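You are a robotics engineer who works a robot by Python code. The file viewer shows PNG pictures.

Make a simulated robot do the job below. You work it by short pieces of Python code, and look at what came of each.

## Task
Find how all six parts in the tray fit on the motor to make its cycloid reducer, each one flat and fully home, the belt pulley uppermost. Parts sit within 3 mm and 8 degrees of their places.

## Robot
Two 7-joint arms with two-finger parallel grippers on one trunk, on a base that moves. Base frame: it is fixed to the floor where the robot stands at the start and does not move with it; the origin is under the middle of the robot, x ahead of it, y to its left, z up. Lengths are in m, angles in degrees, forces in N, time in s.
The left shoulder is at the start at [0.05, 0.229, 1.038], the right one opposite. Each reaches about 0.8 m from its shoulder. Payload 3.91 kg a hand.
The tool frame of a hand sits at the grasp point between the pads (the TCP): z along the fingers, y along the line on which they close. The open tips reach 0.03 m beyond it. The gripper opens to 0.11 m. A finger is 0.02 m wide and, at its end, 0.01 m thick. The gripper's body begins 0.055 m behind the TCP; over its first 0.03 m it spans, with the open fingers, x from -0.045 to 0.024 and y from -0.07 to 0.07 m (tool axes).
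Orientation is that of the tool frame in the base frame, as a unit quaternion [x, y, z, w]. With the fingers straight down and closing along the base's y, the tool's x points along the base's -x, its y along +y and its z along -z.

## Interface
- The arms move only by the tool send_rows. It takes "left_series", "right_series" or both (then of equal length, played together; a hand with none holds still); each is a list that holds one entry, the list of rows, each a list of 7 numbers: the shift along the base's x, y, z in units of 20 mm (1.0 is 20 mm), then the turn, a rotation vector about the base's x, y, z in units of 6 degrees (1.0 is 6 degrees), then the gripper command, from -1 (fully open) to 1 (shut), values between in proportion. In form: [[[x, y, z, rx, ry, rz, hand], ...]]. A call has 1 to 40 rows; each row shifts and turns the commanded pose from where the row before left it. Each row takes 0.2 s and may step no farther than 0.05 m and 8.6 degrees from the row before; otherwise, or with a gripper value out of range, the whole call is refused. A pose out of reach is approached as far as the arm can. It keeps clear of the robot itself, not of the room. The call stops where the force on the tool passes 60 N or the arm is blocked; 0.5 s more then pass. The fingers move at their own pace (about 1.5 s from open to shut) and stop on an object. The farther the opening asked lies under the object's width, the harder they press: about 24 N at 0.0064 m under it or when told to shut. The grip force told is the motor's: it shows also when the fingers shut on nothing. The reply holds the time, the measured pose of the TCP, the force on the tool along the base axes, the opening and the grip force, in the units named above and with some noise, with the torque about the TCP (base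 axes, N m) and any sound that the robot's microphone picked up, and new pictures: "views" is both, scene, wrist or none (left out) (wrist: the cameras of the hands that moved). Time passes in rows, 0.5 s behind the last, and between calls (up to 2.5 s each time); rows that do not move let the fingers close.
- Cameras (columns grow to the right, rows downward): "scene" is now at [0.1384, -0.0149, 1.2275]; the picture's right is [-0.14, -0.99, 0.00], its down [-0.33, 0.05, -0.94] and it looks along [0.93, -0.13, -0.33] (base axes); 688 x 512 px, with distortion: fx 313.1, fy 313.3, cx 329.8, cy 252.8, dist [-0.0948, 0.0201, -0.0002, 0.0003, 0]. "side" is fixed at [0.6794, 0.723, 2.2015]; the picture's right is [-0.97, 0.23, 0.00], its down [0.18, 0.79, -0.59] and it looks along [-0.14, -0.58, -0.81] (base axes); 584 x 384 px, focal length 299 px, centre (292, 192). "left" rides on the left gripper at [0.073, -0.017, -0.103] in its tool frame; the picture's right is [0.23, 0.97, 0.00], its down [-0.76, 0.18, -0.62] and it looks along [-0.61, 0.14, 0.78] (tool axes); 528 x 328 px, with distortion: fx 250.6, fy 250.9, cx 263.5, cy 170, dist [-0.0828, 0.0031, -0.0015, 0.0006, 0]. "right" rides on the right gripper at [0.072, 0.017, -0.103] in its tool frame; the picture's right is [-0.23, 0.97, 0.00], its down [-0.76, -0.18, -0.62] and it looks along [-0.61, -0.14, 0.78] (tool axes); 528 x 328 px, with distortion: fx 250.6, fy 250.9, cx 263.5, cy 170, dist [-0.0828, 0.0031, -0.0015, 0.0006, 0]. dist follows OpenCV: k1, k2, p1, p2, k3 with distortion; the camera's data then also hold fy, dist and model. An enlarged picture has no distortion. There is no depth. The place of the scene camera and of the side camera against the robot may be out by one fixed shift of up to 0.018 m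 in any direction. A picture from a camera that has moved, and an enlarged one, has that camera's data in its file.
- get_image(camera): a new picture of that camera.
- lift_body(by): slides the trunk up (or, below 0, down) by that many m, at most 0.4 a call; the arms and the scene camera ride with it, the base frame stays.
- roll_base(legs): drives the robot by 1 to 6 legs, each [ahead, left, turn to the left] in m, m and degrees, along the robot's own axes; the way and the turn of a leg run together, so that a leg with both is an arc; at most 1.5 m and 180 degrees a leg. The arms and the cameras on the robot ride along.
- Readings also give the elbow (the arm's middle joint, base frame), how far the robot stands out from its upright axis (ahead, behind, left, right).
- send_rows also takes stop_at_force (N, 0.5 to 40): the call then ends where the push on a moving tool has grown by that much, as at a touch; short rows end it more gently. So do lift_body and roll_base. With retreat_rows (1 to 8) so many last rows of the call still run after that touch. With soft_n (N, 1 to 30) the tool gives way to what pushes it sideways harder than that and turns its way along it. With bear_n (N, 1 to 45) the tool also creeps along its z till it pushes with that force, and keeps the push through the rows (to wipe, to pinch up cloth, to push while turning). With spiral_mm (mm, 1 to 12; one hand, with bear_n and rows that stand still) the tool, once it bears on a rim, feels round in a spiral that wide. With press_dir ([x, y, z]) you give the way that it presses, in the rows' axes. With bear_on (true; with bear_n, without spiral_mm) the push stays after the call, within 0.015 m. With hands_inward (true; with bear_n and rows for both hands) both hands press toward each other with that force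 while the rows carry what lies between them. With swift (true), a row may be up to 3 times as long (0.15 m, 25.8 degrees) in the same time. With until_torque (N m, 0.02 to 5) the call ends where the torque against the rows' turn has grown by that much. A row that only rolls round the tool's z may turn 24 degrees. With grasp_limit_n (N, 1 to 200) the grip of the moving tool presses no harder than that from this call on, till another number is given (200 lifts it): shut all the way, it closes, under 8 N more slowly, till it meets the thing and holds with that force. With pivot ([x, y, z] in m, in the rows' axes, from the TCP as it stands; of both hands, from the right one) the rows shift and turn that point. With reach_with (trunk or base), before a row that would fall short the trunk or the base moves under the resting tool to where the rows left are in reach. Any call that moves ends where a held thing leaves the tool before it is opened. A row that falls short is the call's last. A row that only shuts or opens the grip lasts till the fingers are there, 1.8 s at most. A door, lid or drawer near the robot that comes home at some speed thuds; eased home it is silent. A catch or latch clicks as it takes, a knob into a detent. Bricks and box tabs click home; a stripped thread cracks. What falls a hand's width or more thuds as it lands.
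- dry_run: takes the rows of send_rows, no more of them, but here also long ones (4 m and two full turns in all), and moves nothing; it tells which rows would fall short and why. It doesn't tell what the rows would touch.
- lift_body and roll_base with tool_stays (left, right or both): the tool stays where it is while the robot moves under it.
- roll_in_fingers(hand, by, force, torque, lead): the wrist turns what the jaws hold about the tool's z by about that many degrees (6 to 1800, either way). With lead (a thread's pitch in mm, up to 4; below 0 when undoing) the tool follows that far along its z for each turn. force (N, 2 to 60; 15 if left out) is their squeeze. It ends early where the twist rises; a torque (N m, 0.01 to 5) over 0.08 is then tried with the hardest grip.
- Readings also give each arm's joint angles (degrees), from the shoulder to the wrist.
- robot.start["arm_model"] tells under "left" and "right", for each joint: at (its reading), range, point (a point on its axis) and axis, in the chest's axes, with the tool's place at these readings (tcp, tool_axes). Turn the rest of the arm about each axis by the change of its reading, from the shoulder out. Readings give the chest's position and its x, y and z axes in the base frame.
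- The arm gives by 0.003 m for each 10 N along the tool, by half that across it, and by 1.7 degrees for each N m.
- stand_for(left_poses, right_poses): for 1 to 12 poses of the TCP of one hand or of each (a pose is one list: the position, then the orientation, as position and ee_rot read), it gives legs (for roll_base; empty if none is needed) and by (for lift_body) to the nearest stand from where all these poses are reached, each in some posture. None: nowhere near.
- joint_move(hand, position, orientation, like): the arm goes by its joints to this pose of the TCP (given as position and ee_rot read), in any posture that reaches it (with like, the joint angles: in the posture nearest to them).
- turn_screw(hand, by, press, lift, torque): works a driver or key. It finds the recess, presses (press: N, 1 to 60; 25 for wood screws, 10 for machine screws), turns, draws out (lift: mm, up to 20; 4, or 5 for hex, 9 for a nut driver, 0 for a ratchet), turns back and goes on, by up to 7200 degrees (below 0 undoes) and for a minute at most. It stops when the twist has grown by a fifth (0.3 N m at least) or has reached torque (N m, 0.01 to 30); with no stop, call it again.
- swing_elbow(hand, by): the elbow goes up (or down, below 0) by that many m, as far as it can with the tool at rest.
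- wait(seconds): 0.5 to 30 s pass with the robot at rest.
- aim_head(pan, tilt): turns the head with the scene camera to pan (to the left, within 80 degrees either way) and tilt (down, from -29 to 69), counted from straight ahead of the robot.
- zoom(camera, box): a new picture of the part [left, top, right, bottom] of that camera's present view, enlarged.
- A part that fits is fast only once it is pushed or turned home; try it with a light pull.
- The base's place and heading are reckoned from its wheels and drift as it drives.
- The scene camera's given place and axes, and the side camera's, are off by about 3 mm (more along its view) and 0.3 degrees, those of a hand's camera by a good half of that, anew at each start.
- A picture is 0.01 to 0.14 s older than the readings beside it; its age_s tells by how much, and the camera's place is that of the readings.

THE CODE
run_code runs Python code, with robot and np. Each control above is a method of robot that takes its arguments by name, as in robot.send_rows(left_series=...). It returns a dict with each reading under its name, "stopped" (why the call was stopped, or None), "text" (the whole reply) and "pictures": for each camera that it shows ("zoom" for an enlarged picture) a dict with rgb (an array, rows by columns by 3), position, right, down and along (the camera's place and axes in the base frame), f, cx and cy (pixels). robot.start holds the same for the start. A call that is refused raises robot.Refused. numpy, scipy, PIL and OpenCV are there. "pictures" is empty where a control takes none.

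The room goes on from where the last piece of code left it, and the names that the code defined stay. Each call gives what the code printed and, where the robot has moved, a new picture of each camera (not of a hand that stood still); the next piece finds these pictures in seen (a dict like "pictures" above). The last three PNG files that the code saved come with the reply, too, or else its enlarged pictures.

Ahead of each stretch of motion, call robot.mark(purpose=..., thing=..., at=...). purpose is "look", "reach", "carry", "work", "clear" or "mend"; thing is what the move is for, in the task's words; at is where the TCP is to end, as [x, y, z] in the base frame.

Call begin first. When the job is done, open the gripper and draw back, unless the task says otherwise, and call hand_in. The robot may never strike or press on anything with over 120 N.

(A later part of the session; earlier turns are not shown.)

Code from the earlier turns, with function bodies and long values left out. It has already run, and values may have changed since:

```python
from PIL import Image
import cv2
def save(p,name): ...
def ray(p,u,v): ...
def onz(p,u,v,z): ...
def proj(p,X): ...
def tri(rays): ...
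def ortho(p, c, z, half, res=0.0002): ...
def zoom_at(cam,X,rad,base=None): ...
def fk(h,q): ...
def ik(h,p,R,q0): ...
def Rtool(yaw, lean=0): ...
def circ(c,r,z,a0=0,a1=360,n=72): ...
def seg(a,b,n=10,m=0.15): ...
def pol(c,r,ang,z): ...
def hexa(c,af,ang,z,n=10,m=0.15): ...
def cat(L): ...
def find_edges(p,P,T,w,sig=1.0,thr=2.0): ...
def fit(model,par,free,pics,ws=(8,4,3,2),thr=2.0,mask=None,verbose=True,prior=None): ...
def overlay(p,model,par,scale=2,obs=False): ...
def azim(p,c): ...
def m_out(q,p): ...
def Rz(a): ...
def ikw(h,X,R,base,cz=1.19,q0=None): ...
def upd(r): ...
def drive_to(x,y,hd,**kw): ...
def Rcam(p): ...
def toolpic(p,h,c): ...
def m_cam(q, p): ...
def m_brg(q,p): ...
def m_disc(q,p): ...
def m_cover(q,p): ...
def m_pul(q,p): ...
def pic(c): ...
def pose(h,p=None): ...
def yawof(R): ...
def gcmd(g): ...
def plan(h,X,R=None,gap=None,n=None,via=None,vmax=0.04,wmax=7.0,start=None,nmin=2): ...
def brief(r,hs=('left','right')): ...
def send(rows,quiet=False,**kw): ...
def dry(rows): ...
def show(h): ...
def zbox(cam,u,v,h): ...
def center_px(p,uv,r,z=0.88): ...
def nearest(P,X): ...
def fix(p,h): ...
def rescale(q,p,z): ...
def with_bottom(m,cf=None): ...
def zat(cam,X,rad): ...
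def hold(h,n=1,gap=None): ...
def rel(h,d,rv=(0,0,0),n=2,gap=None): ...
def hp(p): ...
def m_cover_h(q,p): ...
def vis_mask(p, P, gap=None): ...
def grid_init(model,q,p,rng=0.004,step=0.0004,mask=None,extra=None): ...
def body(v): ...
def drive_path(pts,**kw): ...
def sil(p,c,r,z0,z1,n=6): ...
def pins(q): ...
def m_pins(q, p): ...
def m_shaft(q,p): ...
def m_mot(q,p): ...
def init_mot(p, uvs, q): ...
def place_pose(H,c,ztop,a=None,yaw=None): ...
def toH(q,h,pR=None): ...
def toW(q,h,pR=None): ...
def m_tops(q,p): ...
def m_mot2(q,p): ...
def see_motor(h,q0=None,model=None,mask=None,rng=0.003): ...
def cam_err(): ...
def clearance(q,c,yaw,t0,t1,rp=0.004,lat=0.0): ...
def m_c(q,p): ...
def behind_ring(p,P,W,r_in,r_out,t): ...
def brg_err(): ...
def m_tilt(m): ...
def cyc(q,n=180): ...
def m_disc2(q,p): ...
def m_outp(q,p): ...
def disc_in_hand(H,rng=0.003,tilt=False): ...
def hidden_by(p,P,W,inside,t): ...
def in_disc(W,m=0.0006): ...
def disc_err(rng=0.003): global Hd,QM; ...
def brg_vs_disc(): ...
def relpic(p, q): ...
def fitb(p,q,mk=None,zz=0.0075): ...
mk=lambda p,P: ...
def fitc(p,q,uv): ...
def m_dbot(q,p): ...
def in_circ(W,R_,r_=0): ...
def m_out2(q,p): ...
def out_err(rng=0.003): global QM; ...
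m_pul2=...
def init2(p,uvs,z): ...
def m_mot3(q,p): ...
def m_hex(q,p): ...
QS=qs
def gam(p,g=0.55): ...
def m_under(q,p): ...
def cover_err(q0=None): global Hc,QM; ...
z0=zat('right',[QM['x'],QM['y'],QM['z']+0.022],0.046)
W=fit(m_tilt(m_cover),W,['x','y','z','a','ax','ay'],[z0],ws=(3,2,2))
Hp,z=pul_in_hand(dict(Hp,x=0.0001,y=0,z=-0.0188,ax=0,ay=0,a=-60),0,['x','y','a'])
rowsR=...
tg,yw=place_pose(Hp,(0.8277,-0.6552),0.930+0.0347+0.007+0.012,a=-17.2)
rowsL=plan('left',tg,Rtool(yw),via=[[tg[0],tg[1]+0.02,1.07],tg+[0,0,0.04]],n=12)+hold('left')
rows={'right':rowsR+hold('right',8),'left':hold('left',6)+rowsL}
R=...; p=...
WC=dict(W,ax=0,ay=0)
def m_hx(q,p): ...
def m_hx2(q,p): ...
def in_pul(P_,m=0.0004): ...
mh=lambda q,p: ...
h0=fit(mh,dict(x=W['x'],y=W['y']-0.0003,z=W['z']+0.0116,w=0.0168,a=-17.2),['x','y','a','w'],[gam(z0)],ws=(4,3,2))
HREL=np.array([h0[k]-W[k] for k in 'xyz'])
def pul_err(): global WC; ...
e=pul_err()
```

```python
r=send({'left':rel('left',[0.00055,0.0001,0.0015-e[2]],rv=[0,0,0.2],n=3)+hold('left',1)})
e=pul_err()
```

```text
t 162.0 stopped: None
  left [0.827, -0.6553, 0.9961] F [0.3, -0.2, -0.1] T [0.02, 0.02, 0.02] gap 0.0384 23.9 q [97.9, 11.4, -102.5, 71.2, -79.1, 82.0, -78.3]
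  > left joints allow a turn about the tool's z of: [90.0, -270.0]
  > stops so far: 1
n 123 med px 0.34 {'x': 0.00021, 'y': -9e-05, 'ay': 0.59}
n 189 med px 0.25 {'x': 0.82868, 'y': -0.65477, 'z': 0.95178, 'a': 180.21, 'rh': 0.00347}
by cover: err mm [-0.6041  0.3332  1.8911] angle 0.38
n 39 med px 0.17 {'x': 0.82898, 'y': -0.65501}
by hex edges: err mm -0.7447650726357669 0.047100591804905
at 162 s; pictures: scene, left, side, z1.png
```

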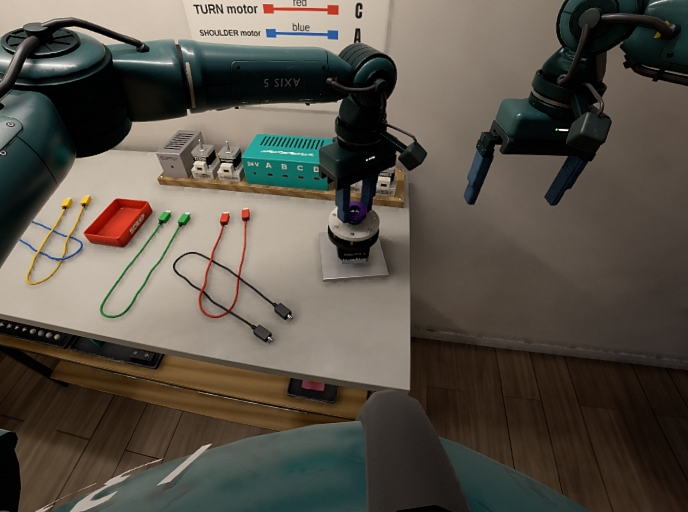

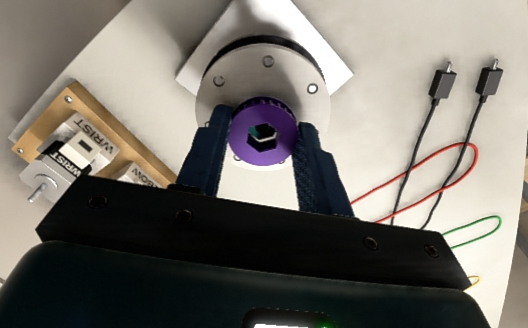

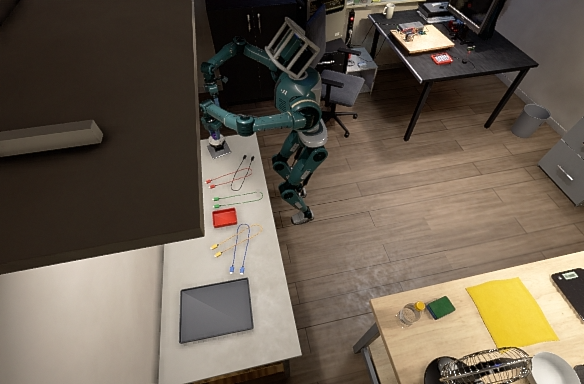

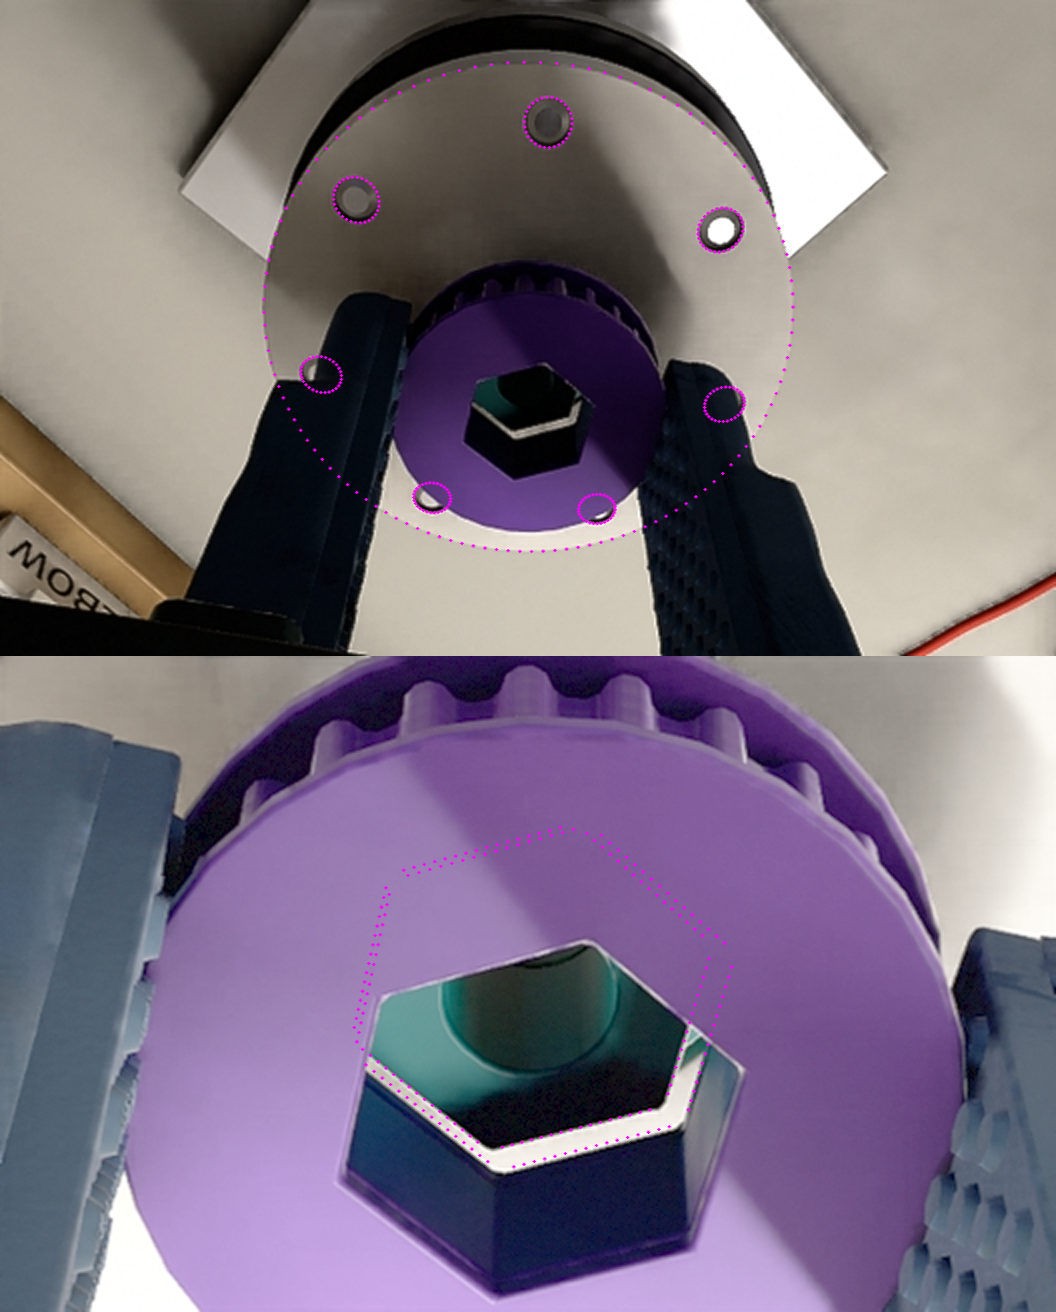

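```python
r=send({'left':rel('left',[0.00045,-0.00015,-0.0006],n=1)+hold('left',1)})
e=pul_err()
if np.hypot(e[0],e[1]-0.0001)<0.0004:
    r=send({'left':rel('left',[0,0,-0.003],n=3)+rel('left',[0,0,-0.0113-e[2]+0.003],n=3)+hold('left')},stop_at_force=3)
    e=pul_err()
```

```text
t 162.5 stopped: None
  left [0.8287, -0.6565, 0.9978] F [0.4, 1.1, 0.7] T [-0.03, -0.03, 0.04] gap 0.0384 24.1 q [97.9, 11.2, -102.5, 71.0, -79.1, 82.0, -78.3]
  > left joints allow a turn about the tool's z of: [90.0, -270.0]
  > stops so far: 1
n 119 med px 0.32 {'x': 0.00021, 'y': -9e-05, 'ay': 0.63}
n 192 med px 0.24 {'x': 0.8279, 'y': -0.65469, 'z': 0.95291, 'a': 180.17, 'rh': 0.00344}
by cover: err mm [-0.3322 -0.708   1.698 ] angle 0.43
n 40 med px 0.18 {'x': 0.82816, 'y': -0.65492}
by hex edges: err mm -0.4392830243249435 -1.0098083363813126
at 163 s; pictures: scene, side, z1.png
```

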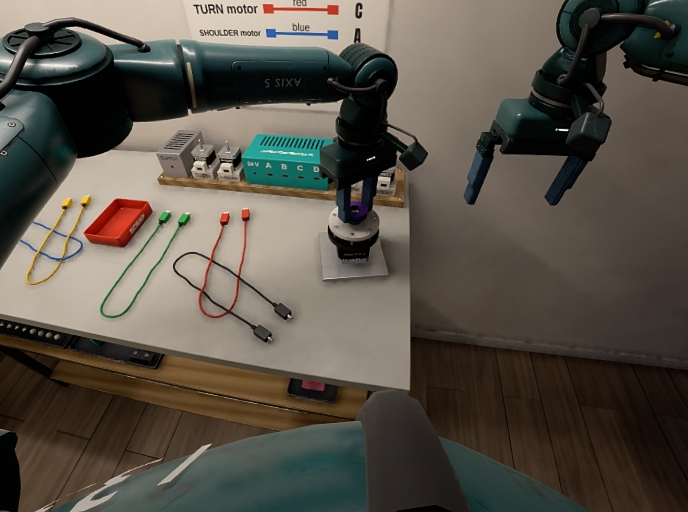

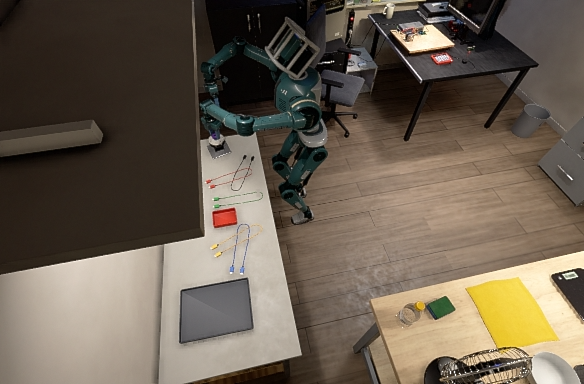

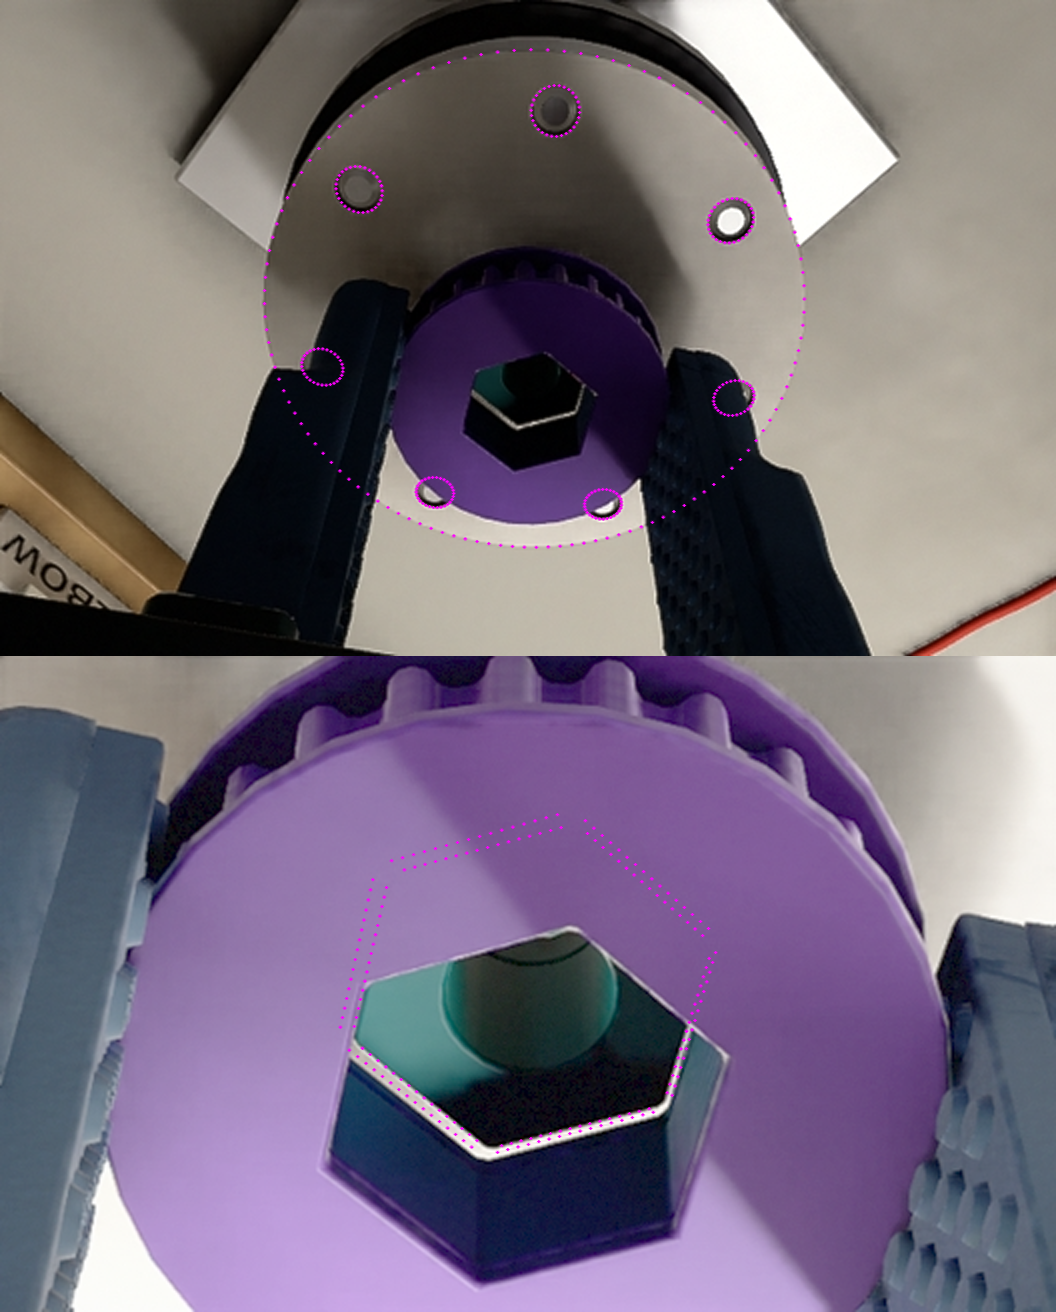

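```python
r=send({'left':rel('left',[0.0002,0.00035,-0.0004],n=1)+rel('left',[0,0,-0.003],n=4)+rel('left',[0,0,-0.0113-e[2]+0.0034],n=3)+hold('left')},stop_at_force=3)
e=pul_err()
```

```text
t 164.0 stopped: stopped in row 5 (left hand): the force on the tool changed by as much as was asked; the commanded pose now lies on the row's line, as far along as the tool got
  left [0.8285, -0.6564, 0.9962] F [0.2, 0.1, 0.1] T [-0.01, 0.0, -0.01] gap 0.0384 23.9 q [97.8, 11.1, -102.5, 70.7, -79.2, 82.0, -78.5]
  > left joints allow a turn about the tool's z of: [90.0, -270.0]
  > stops so far: 1
  > stopped in row 5 (left hand): the force on the tool changed by as much as was asked; the commanded pose now lies on the row's line, as far along as the tool got
n 119 med px 0.30 {'x': 0.00021, 'y': -8e-05, 'ay': 0.66}
n 189 med px 0.26 {'x': 0.82852, 'y': -0.65412, 'z': 0.95171, 'a': 180.24, 'rh': 0.00346}
by cover: err mm [ 0.5195 -0.5658  1.1914] angle 0.43
n 22 med px 0.18 {'x': 0.82874, 'y': -0.65428}
by hex edges: err mm 0.4516378182569669 -0.9284908411233417
at 164 s; pictures: scene, side, z1.png
```

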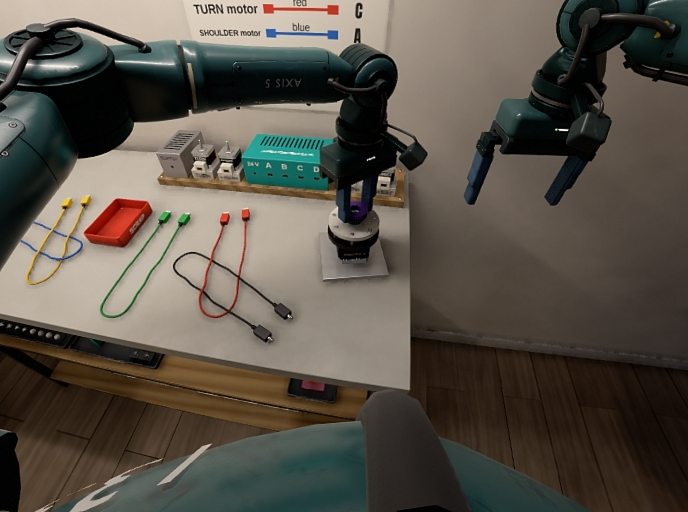

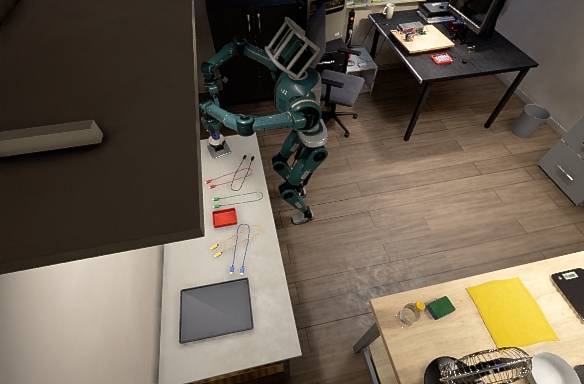

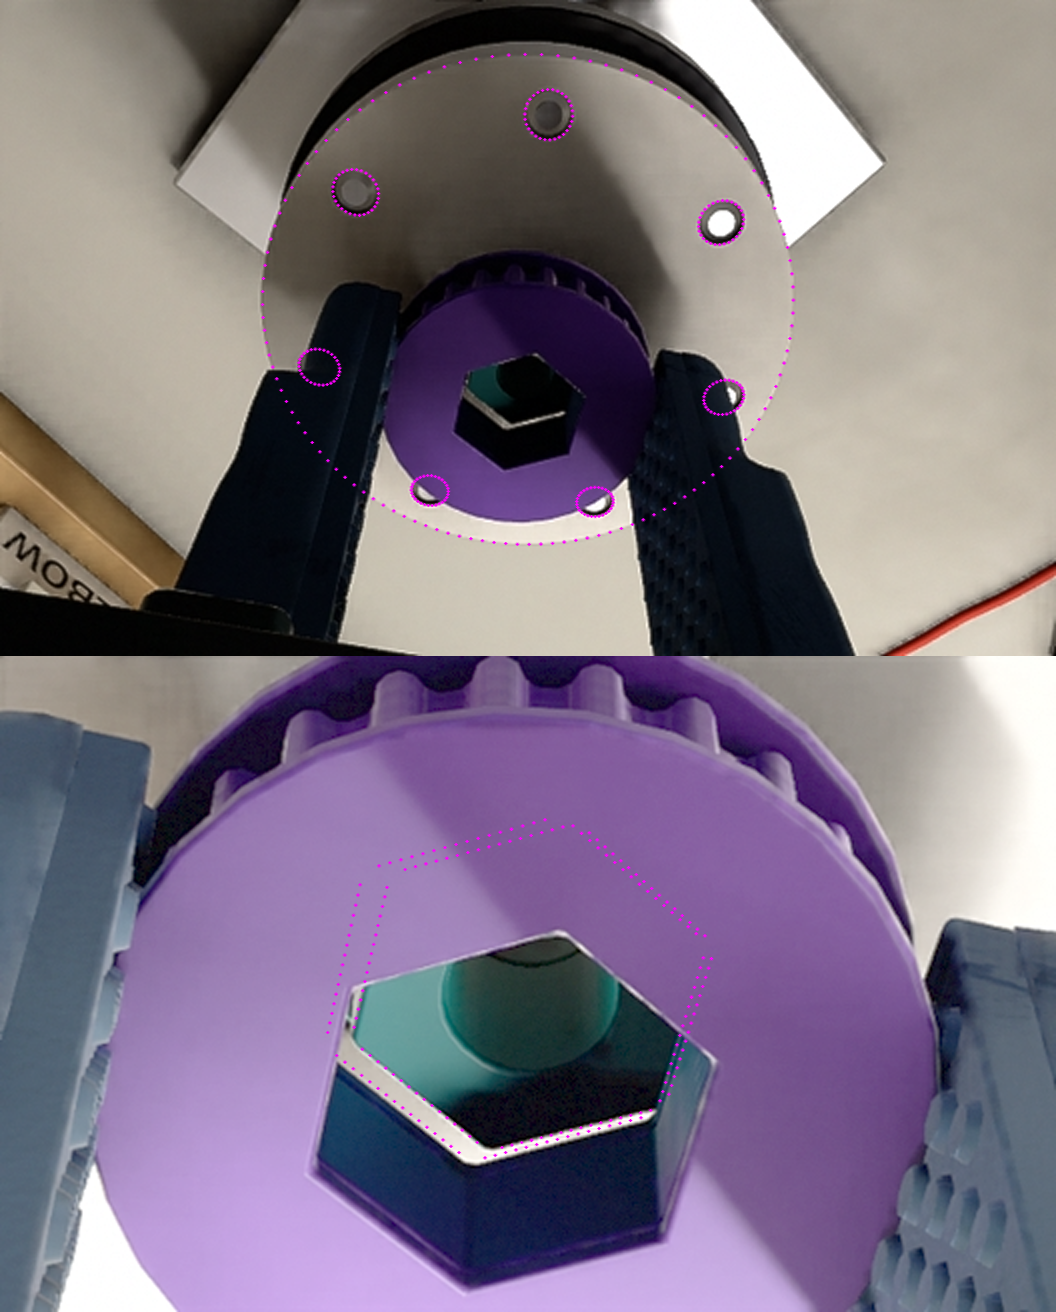

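```python
r=send({'left':rel('left',[-0.00115,0.00085,0],n=8)+hold('left',3)},bear_n=2)
e=pul_err()
```

```text
t 166.5 stopped: None
  left [0.8279, -0.6559, 0.9899] F [0.4, 0.1, 0.5] T [0.01, -0.03, -0.03] gap 0.0384 23.4 q [97.1, 11.3, -102.9, 71.1, -79.7, 81.2, -78.3]
  > left_mean force: [-0.05, -0.06, -0.12]
  > right_mean force: [0.01, -0.22, -0.3]
  > left joints allow a turn about the tool's z of: [90.0, -260.0]
  > stops so far: 1
n 125 med px 0.32 {'x': 0.0002, 'y': -0.0001, 'ay': 0.68}
n 228 med px 0.28 {'x': 0.82719, 'y': -0.65574, 'z': 0.95175, 'a': 180.26, 'rh': 0.00342}
by cover: err mm [-0.2841  0.3435 -7.1123] angle 0.38
n 47 med px 0.50 {'x': 0.82767, 'y': -0.65595}
by hex edges: err mm -0.607000337076169 0.028122210575909357
at 167 s; pictures: scene, left, side, z1.png
```

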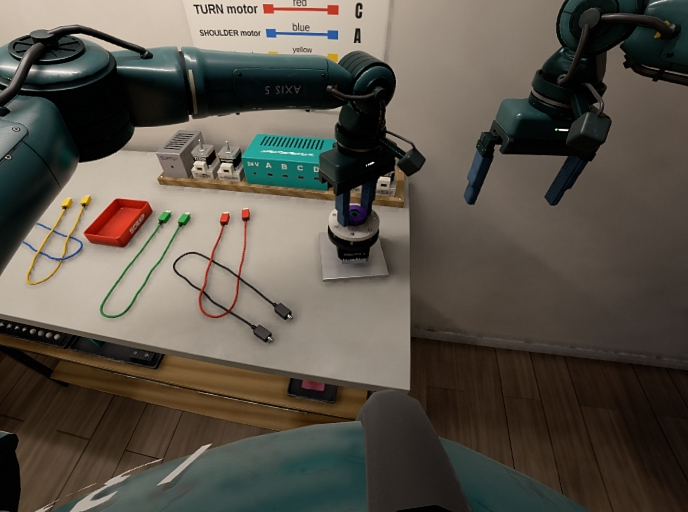

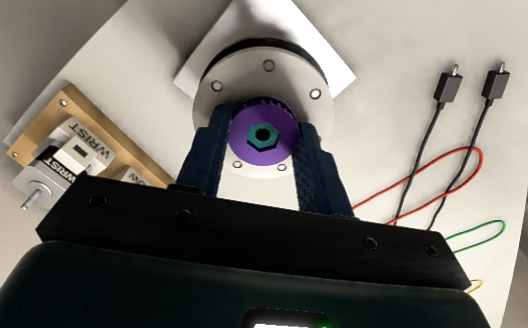

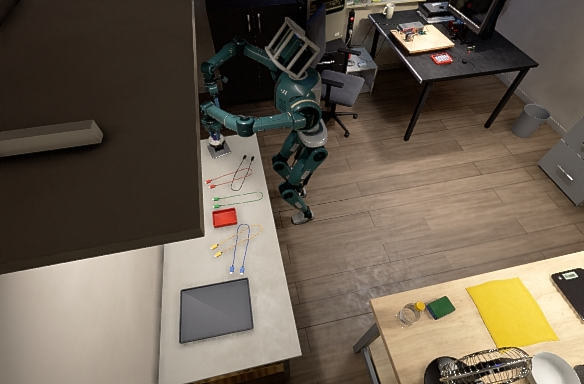

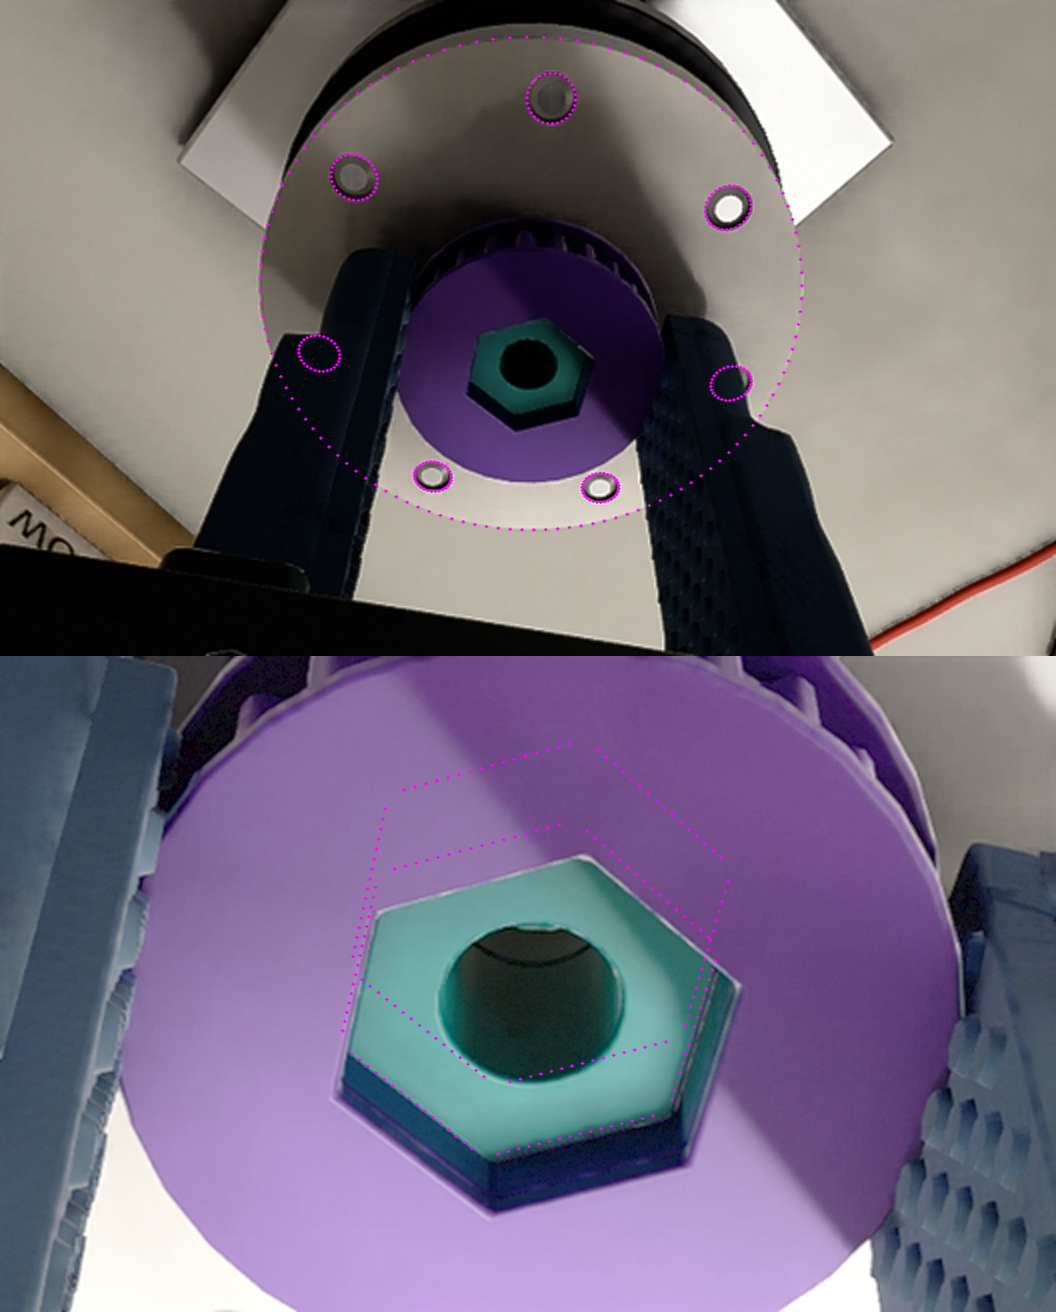

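```python
p,R=pose('left')
robot.mark(purpose='work',thing='press the belt pulley home',at=[float(p[0]),float(p[1]),float(p[2]-0.004)])
r=send({'left':rel('left',[0.0002,-0.0001,-0.004],n=2)+rel('left',[0,0,-0.006],n=3)+hold('left',2)},stop_at_force=16)
e=pul_err()
```

```text
t 168.1 stopped: None
  left [0.8277, -0.6545, 0.9859] F [-1.1, 1.4, 13.0] T [0.06, 0.14, -0.02] gap 0.0384 23.7 q [96.6, 11.2, -103.0, 70.8, -80.0, 81.0, -78.4]
  > left_mean force: [-0.47, 1.33, 13.62]
  > right_mean force: [0.39, 0.06, 0.25]
  > left joints allow a turn about the tool's z of: [90.0, -260.0]
  > stops so far: 1
n 130 med px 0.40 {'x': 0.00017, 'y': -8e-05, 'ay': 0.59}
n 229 med px 0.20 {'x': 0.82834, 'y': -0.65573, 'z': 0.95222, 'a': 180.26, 'rh': 0.00345}
by cover: err mm [ -0.3668   0.2469 -10.5865] angle 0.47
n 50 med px 0.20 {'x': 0.82875, 'y': -0.65549}
by hex edges: err mm -0.6172419778518456 -0.5235451020754178
at 168 s; pictures: scene, left, side, z1.png
```

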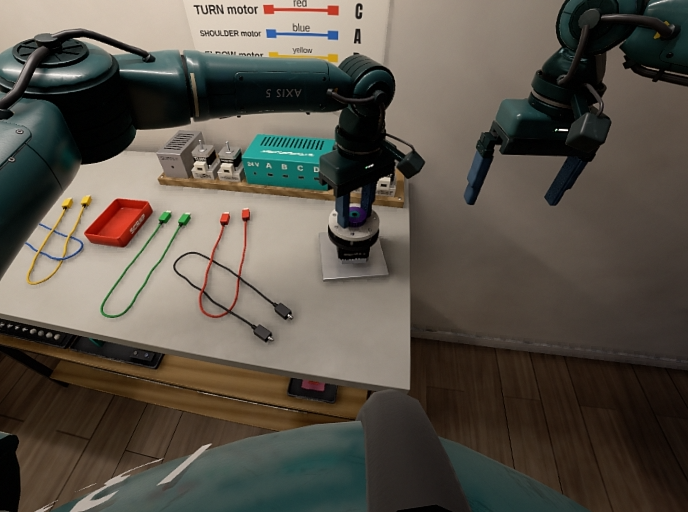

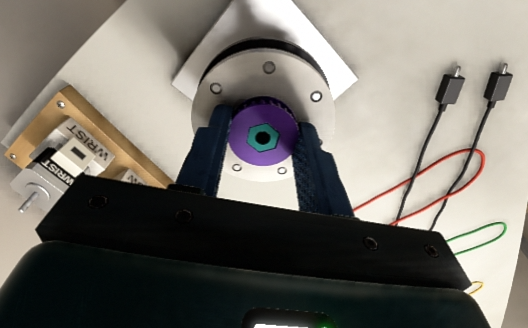

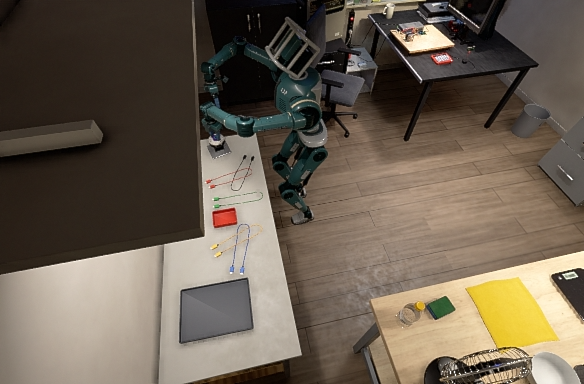

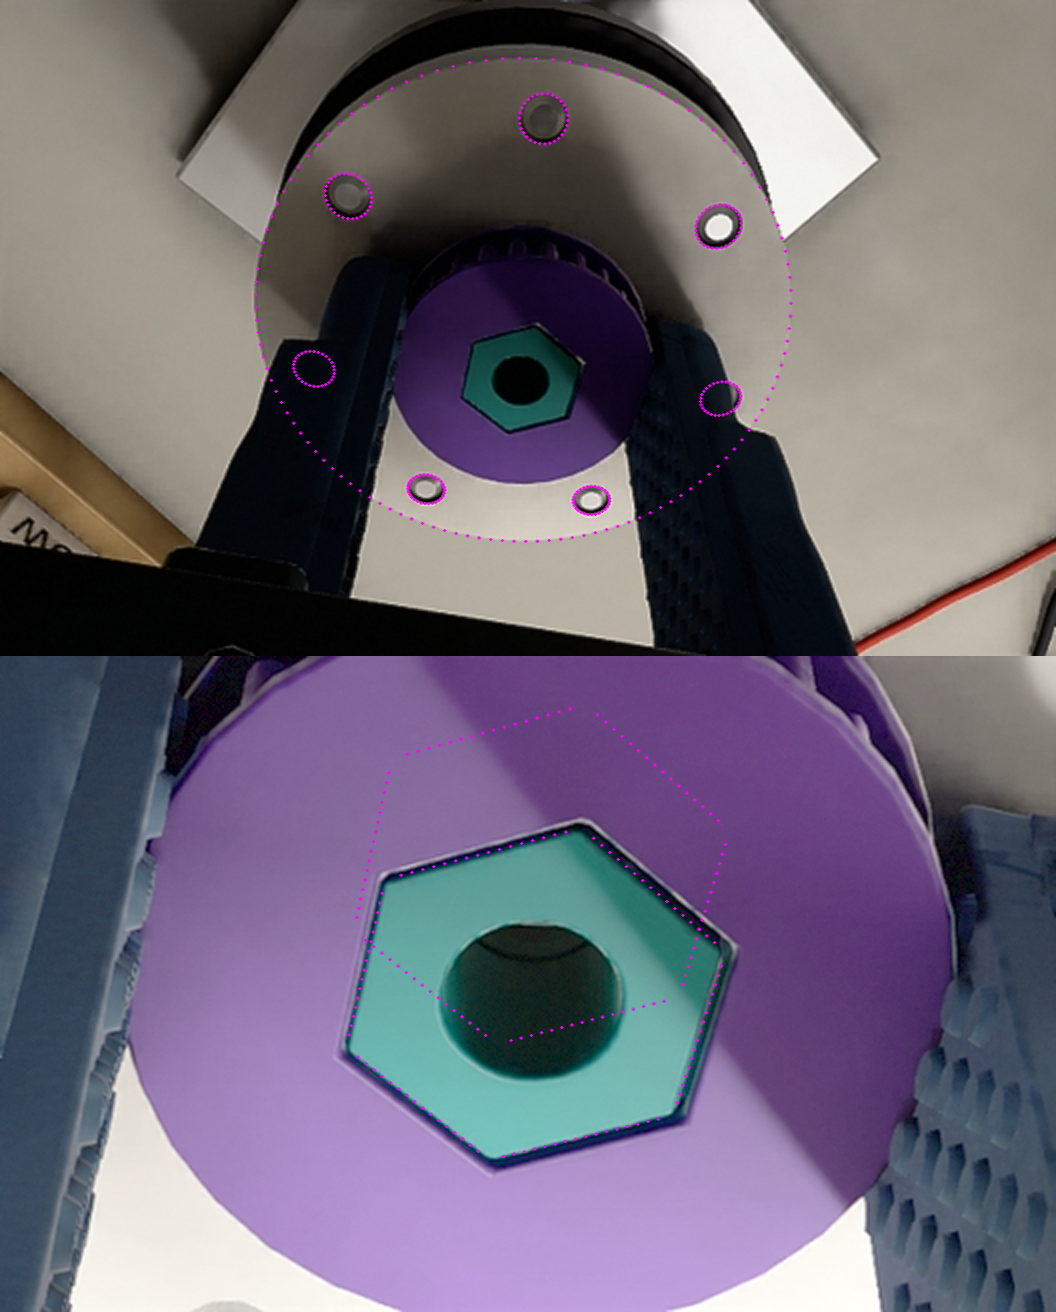

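```python
r=send({'left':rel('left',[0,0,-0.0055],n=3)+hold('left',2)})
e=pul_err()
F=r['left_mean force'][2]
robot.mark(purpose='work',thing='light pull on the belt pulley',at=[float(p[0]),float(p[1]),float(p[2]-0.003)])
r=send({'left':rel('left',[0,0,0.0055+0.0065+0.0008],n=4)+hold('left',3)})
e=pul_err()
```

```text
t 169.2 stopped: None
  left [0.8277, -0.6545, 0.9858] F [-2.0, 2.2, 21.2] T [0.16, 0.21, -0.02] gap 0.0384 23.9 q [96.5, 11.1, -103.0, 70.6, -80.1, 80.9, -78.5]
  > left_mean force: [-1.48, 2.07, 21.77]
  > right_mean force: [0.0, -0.01, 0.41]
  > left joints allow a turn about the tool's z of: [90.0, -260.0]
  > stops so far: 1
n 129 med px 0.45 {'x': 0.0002, 'y': -7e-05, 'ay': 0.57}
n 228 med px 0.28 {'x': 0.82833, 'y': -0.65577, 'z': 0.95216, 'a': 180.23, 'rh': 0.00346}
by cover: err mm [ -0.3093   0.1998 -10.6629] angle 0.51
n 56 med px 0.22 {'x': 0.82875, 'y': -0.65555}
by hex edges: err mm -0.5681018699399409 -0.539414004829375
t 170.7 stopped: None
  left [0.8277, -0.6565, 0.9864] F [1.0, -0.2, 0.3] T [0.03, -0.01, 0.01] gap 0.0384 23.5 q [96.8, 11.3, -102.8, 71.1, -80.0, 81.1, -78.3]
  > left_mean force: [0.01, 0.14, -0.03]
  > right_mean force: [-0.15, 0.01, -0.19]
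  > left joints allow a turn about the tool's z of: [90.0, -260.0]
  > stops so far: 1
n 129 med px 0.38 {'x': 0.00022, 'y': -8e-05, 'ay': 0.61}
n 229 med px 0.21 {'x': 0.82748, 'y': -0.65447, 'z': 0.95222, 'a': 180.28, 'rh': 0.00343}
by cover: err mm [-0.3977  0.1068 -9.4543] angle 0.43
n 50 med px 0.25 {'x': 0.82775, 'y': -0.6544}
by hex edges: err mm -0.5094888392274122 -0.4865322231387692
at 171 s; pictures: scene, side, z1.png
```

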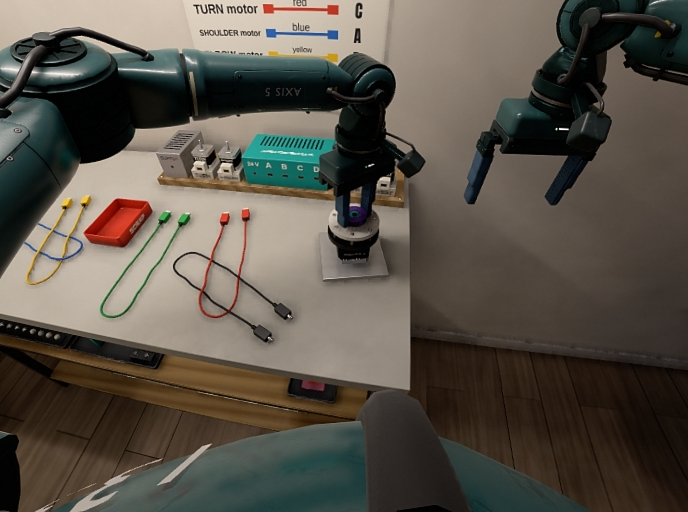

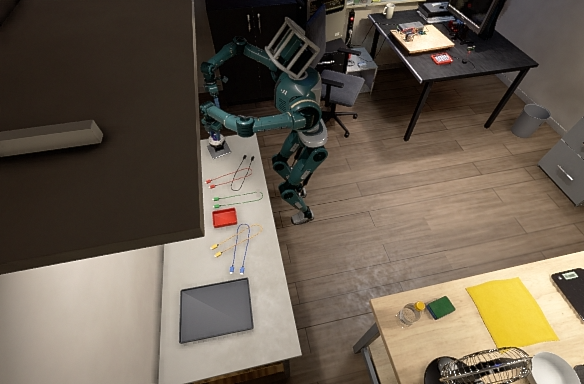

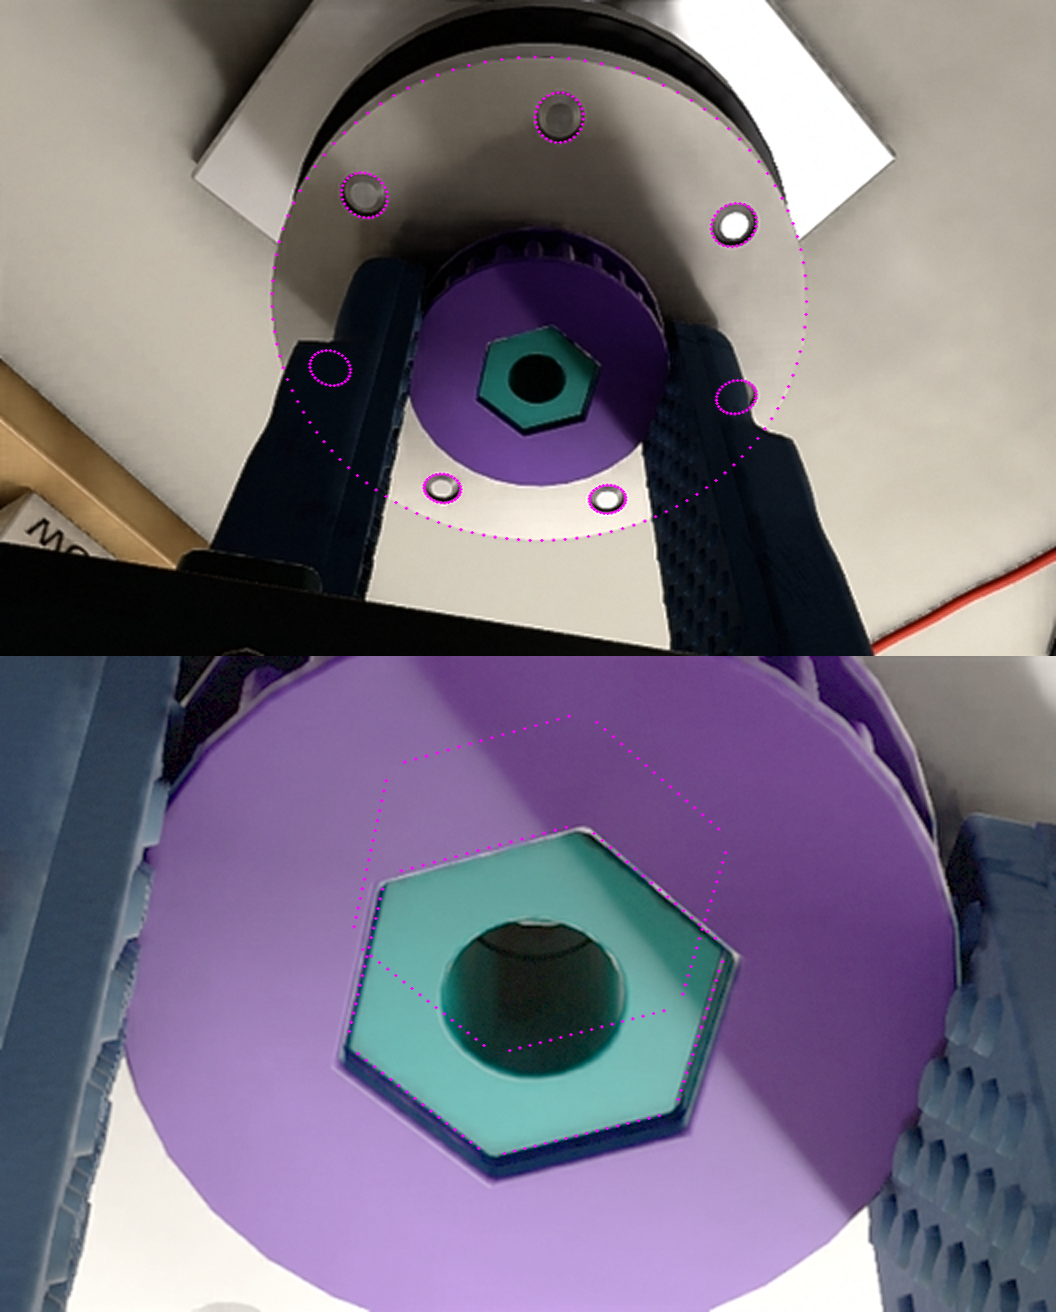

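```python
p,R=pose('left')
robot.mark(purpose='work',thing='press the belt pulley home',at=[float(p[0]),float(p[1]),float(p[2]-0.001)])
r=send({'left':rel('left',[0.0001,-0.0001,-0.004],n=2)+hold('left',1)})
e=pul_err()
assert e[2]<-0.0102
robot.mark(purpose='clear',thing='belt pulley',at=[0.78,-0.44,1.09])
r=send({'left':rel('left',[0,0,0.0025],n=1)+rel('left',[0,0,0.001],n=1,gap=0.075)+hold('left',1,gap=0.075)})
p,R=pose('left')
zl=zat('left',[WC['x'],WC['y'],WC['z']+0.004],0.05)
rows={'left':rel('left',[0,0,0.012],n=1,gap=0.11)+plan('left',[0.78,-0.44,1.09],Rtool(20),gap=0.11,via=[p+[0,0,0.1]],start=(p+[0,0,0.012],R),n=10)}
r=send(rows)
zs=zat('scene',[QS['x'],QS['y'],QS['z']+0.018],0.05); zr=zat('right',[WC['x'],WC['y'],WC['z']],0.052); zd_=zat('side',[0.8176,-0.6377,0.955],0.08)
Image.fromarray(cv2.resize(gam(zs,0.8)['rgb'],None,fx=2,fy=2,interpolation=cv2.INTER_CUBIC)).save('z1.png')
Image.fromarray(np.vstack([cv2.resize(k['rgb'],None,fx=2,fy=2,interpolation=cv2.INTER_CUBIC) for k in (zl,zr)])).save('z2.png')
save(zd_,'z3.png')
```

```text
t 171.4 stopped: None
  left [0.8283, -0.6558, 0.9849] F [-0.1, 0.7, 5.9] T [0.05, 0.07, 0.02] gap 0.0384 23.9 q [96.6, 11.2, -102.9, 71.0, -80.1, 81.0, -78.3]
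  > left joints allow a turn about the tool's z of: [90.0, -260.0]
  > stops so far: 1
n 131 med px 0.46 {'x': 0.0002, 'y': -7e-05, 'ay': 0.59}
n 228 med px 0.24 {'x': 0.8281, 'y': -0.65611, 'z': 0.95248, 'a': 180.18, 'rh': 0.00345}
by cover: err mm [ -0.3318   0.1866 -10.6309] angle 0.38
n 62 med px 0.24 {'x': 0.82844, 'y': -0.65593}
by hex edges: err mm -0.5124672385631301 -0.5098991991963064
t 172.3 stopped: None
  left [0.8282, -0.6557, 0.9847] F [0.0, -0.4, 0.1] T [-0.02, 0.03, 0.02] gap 0.0754 0.1 q [96.6, 11.3, -102.9, 71.1, -80.1, 81.0, -78.2]
  > left joints allow a turn about the tool's z of: [90.0, -260.0]
  > stops so far: 1
t 174.9 stopped: None
  left [0.7805, -0.4383, 1.0904] F [0.2, 0.1, 0.8] T [-0.02, -0.02, 0.02] gap 0.1101 0.1 q [108.2, 48.2, -97.9, 94.9, -77.5, 94.6, -113.6]
  > left joints allow a turn about the tool's z of: [60.0, -290.0]
  > stops so far: 1
at 175 s; pictures: scene, left, side, z1.png, z2.png, z3.png
```

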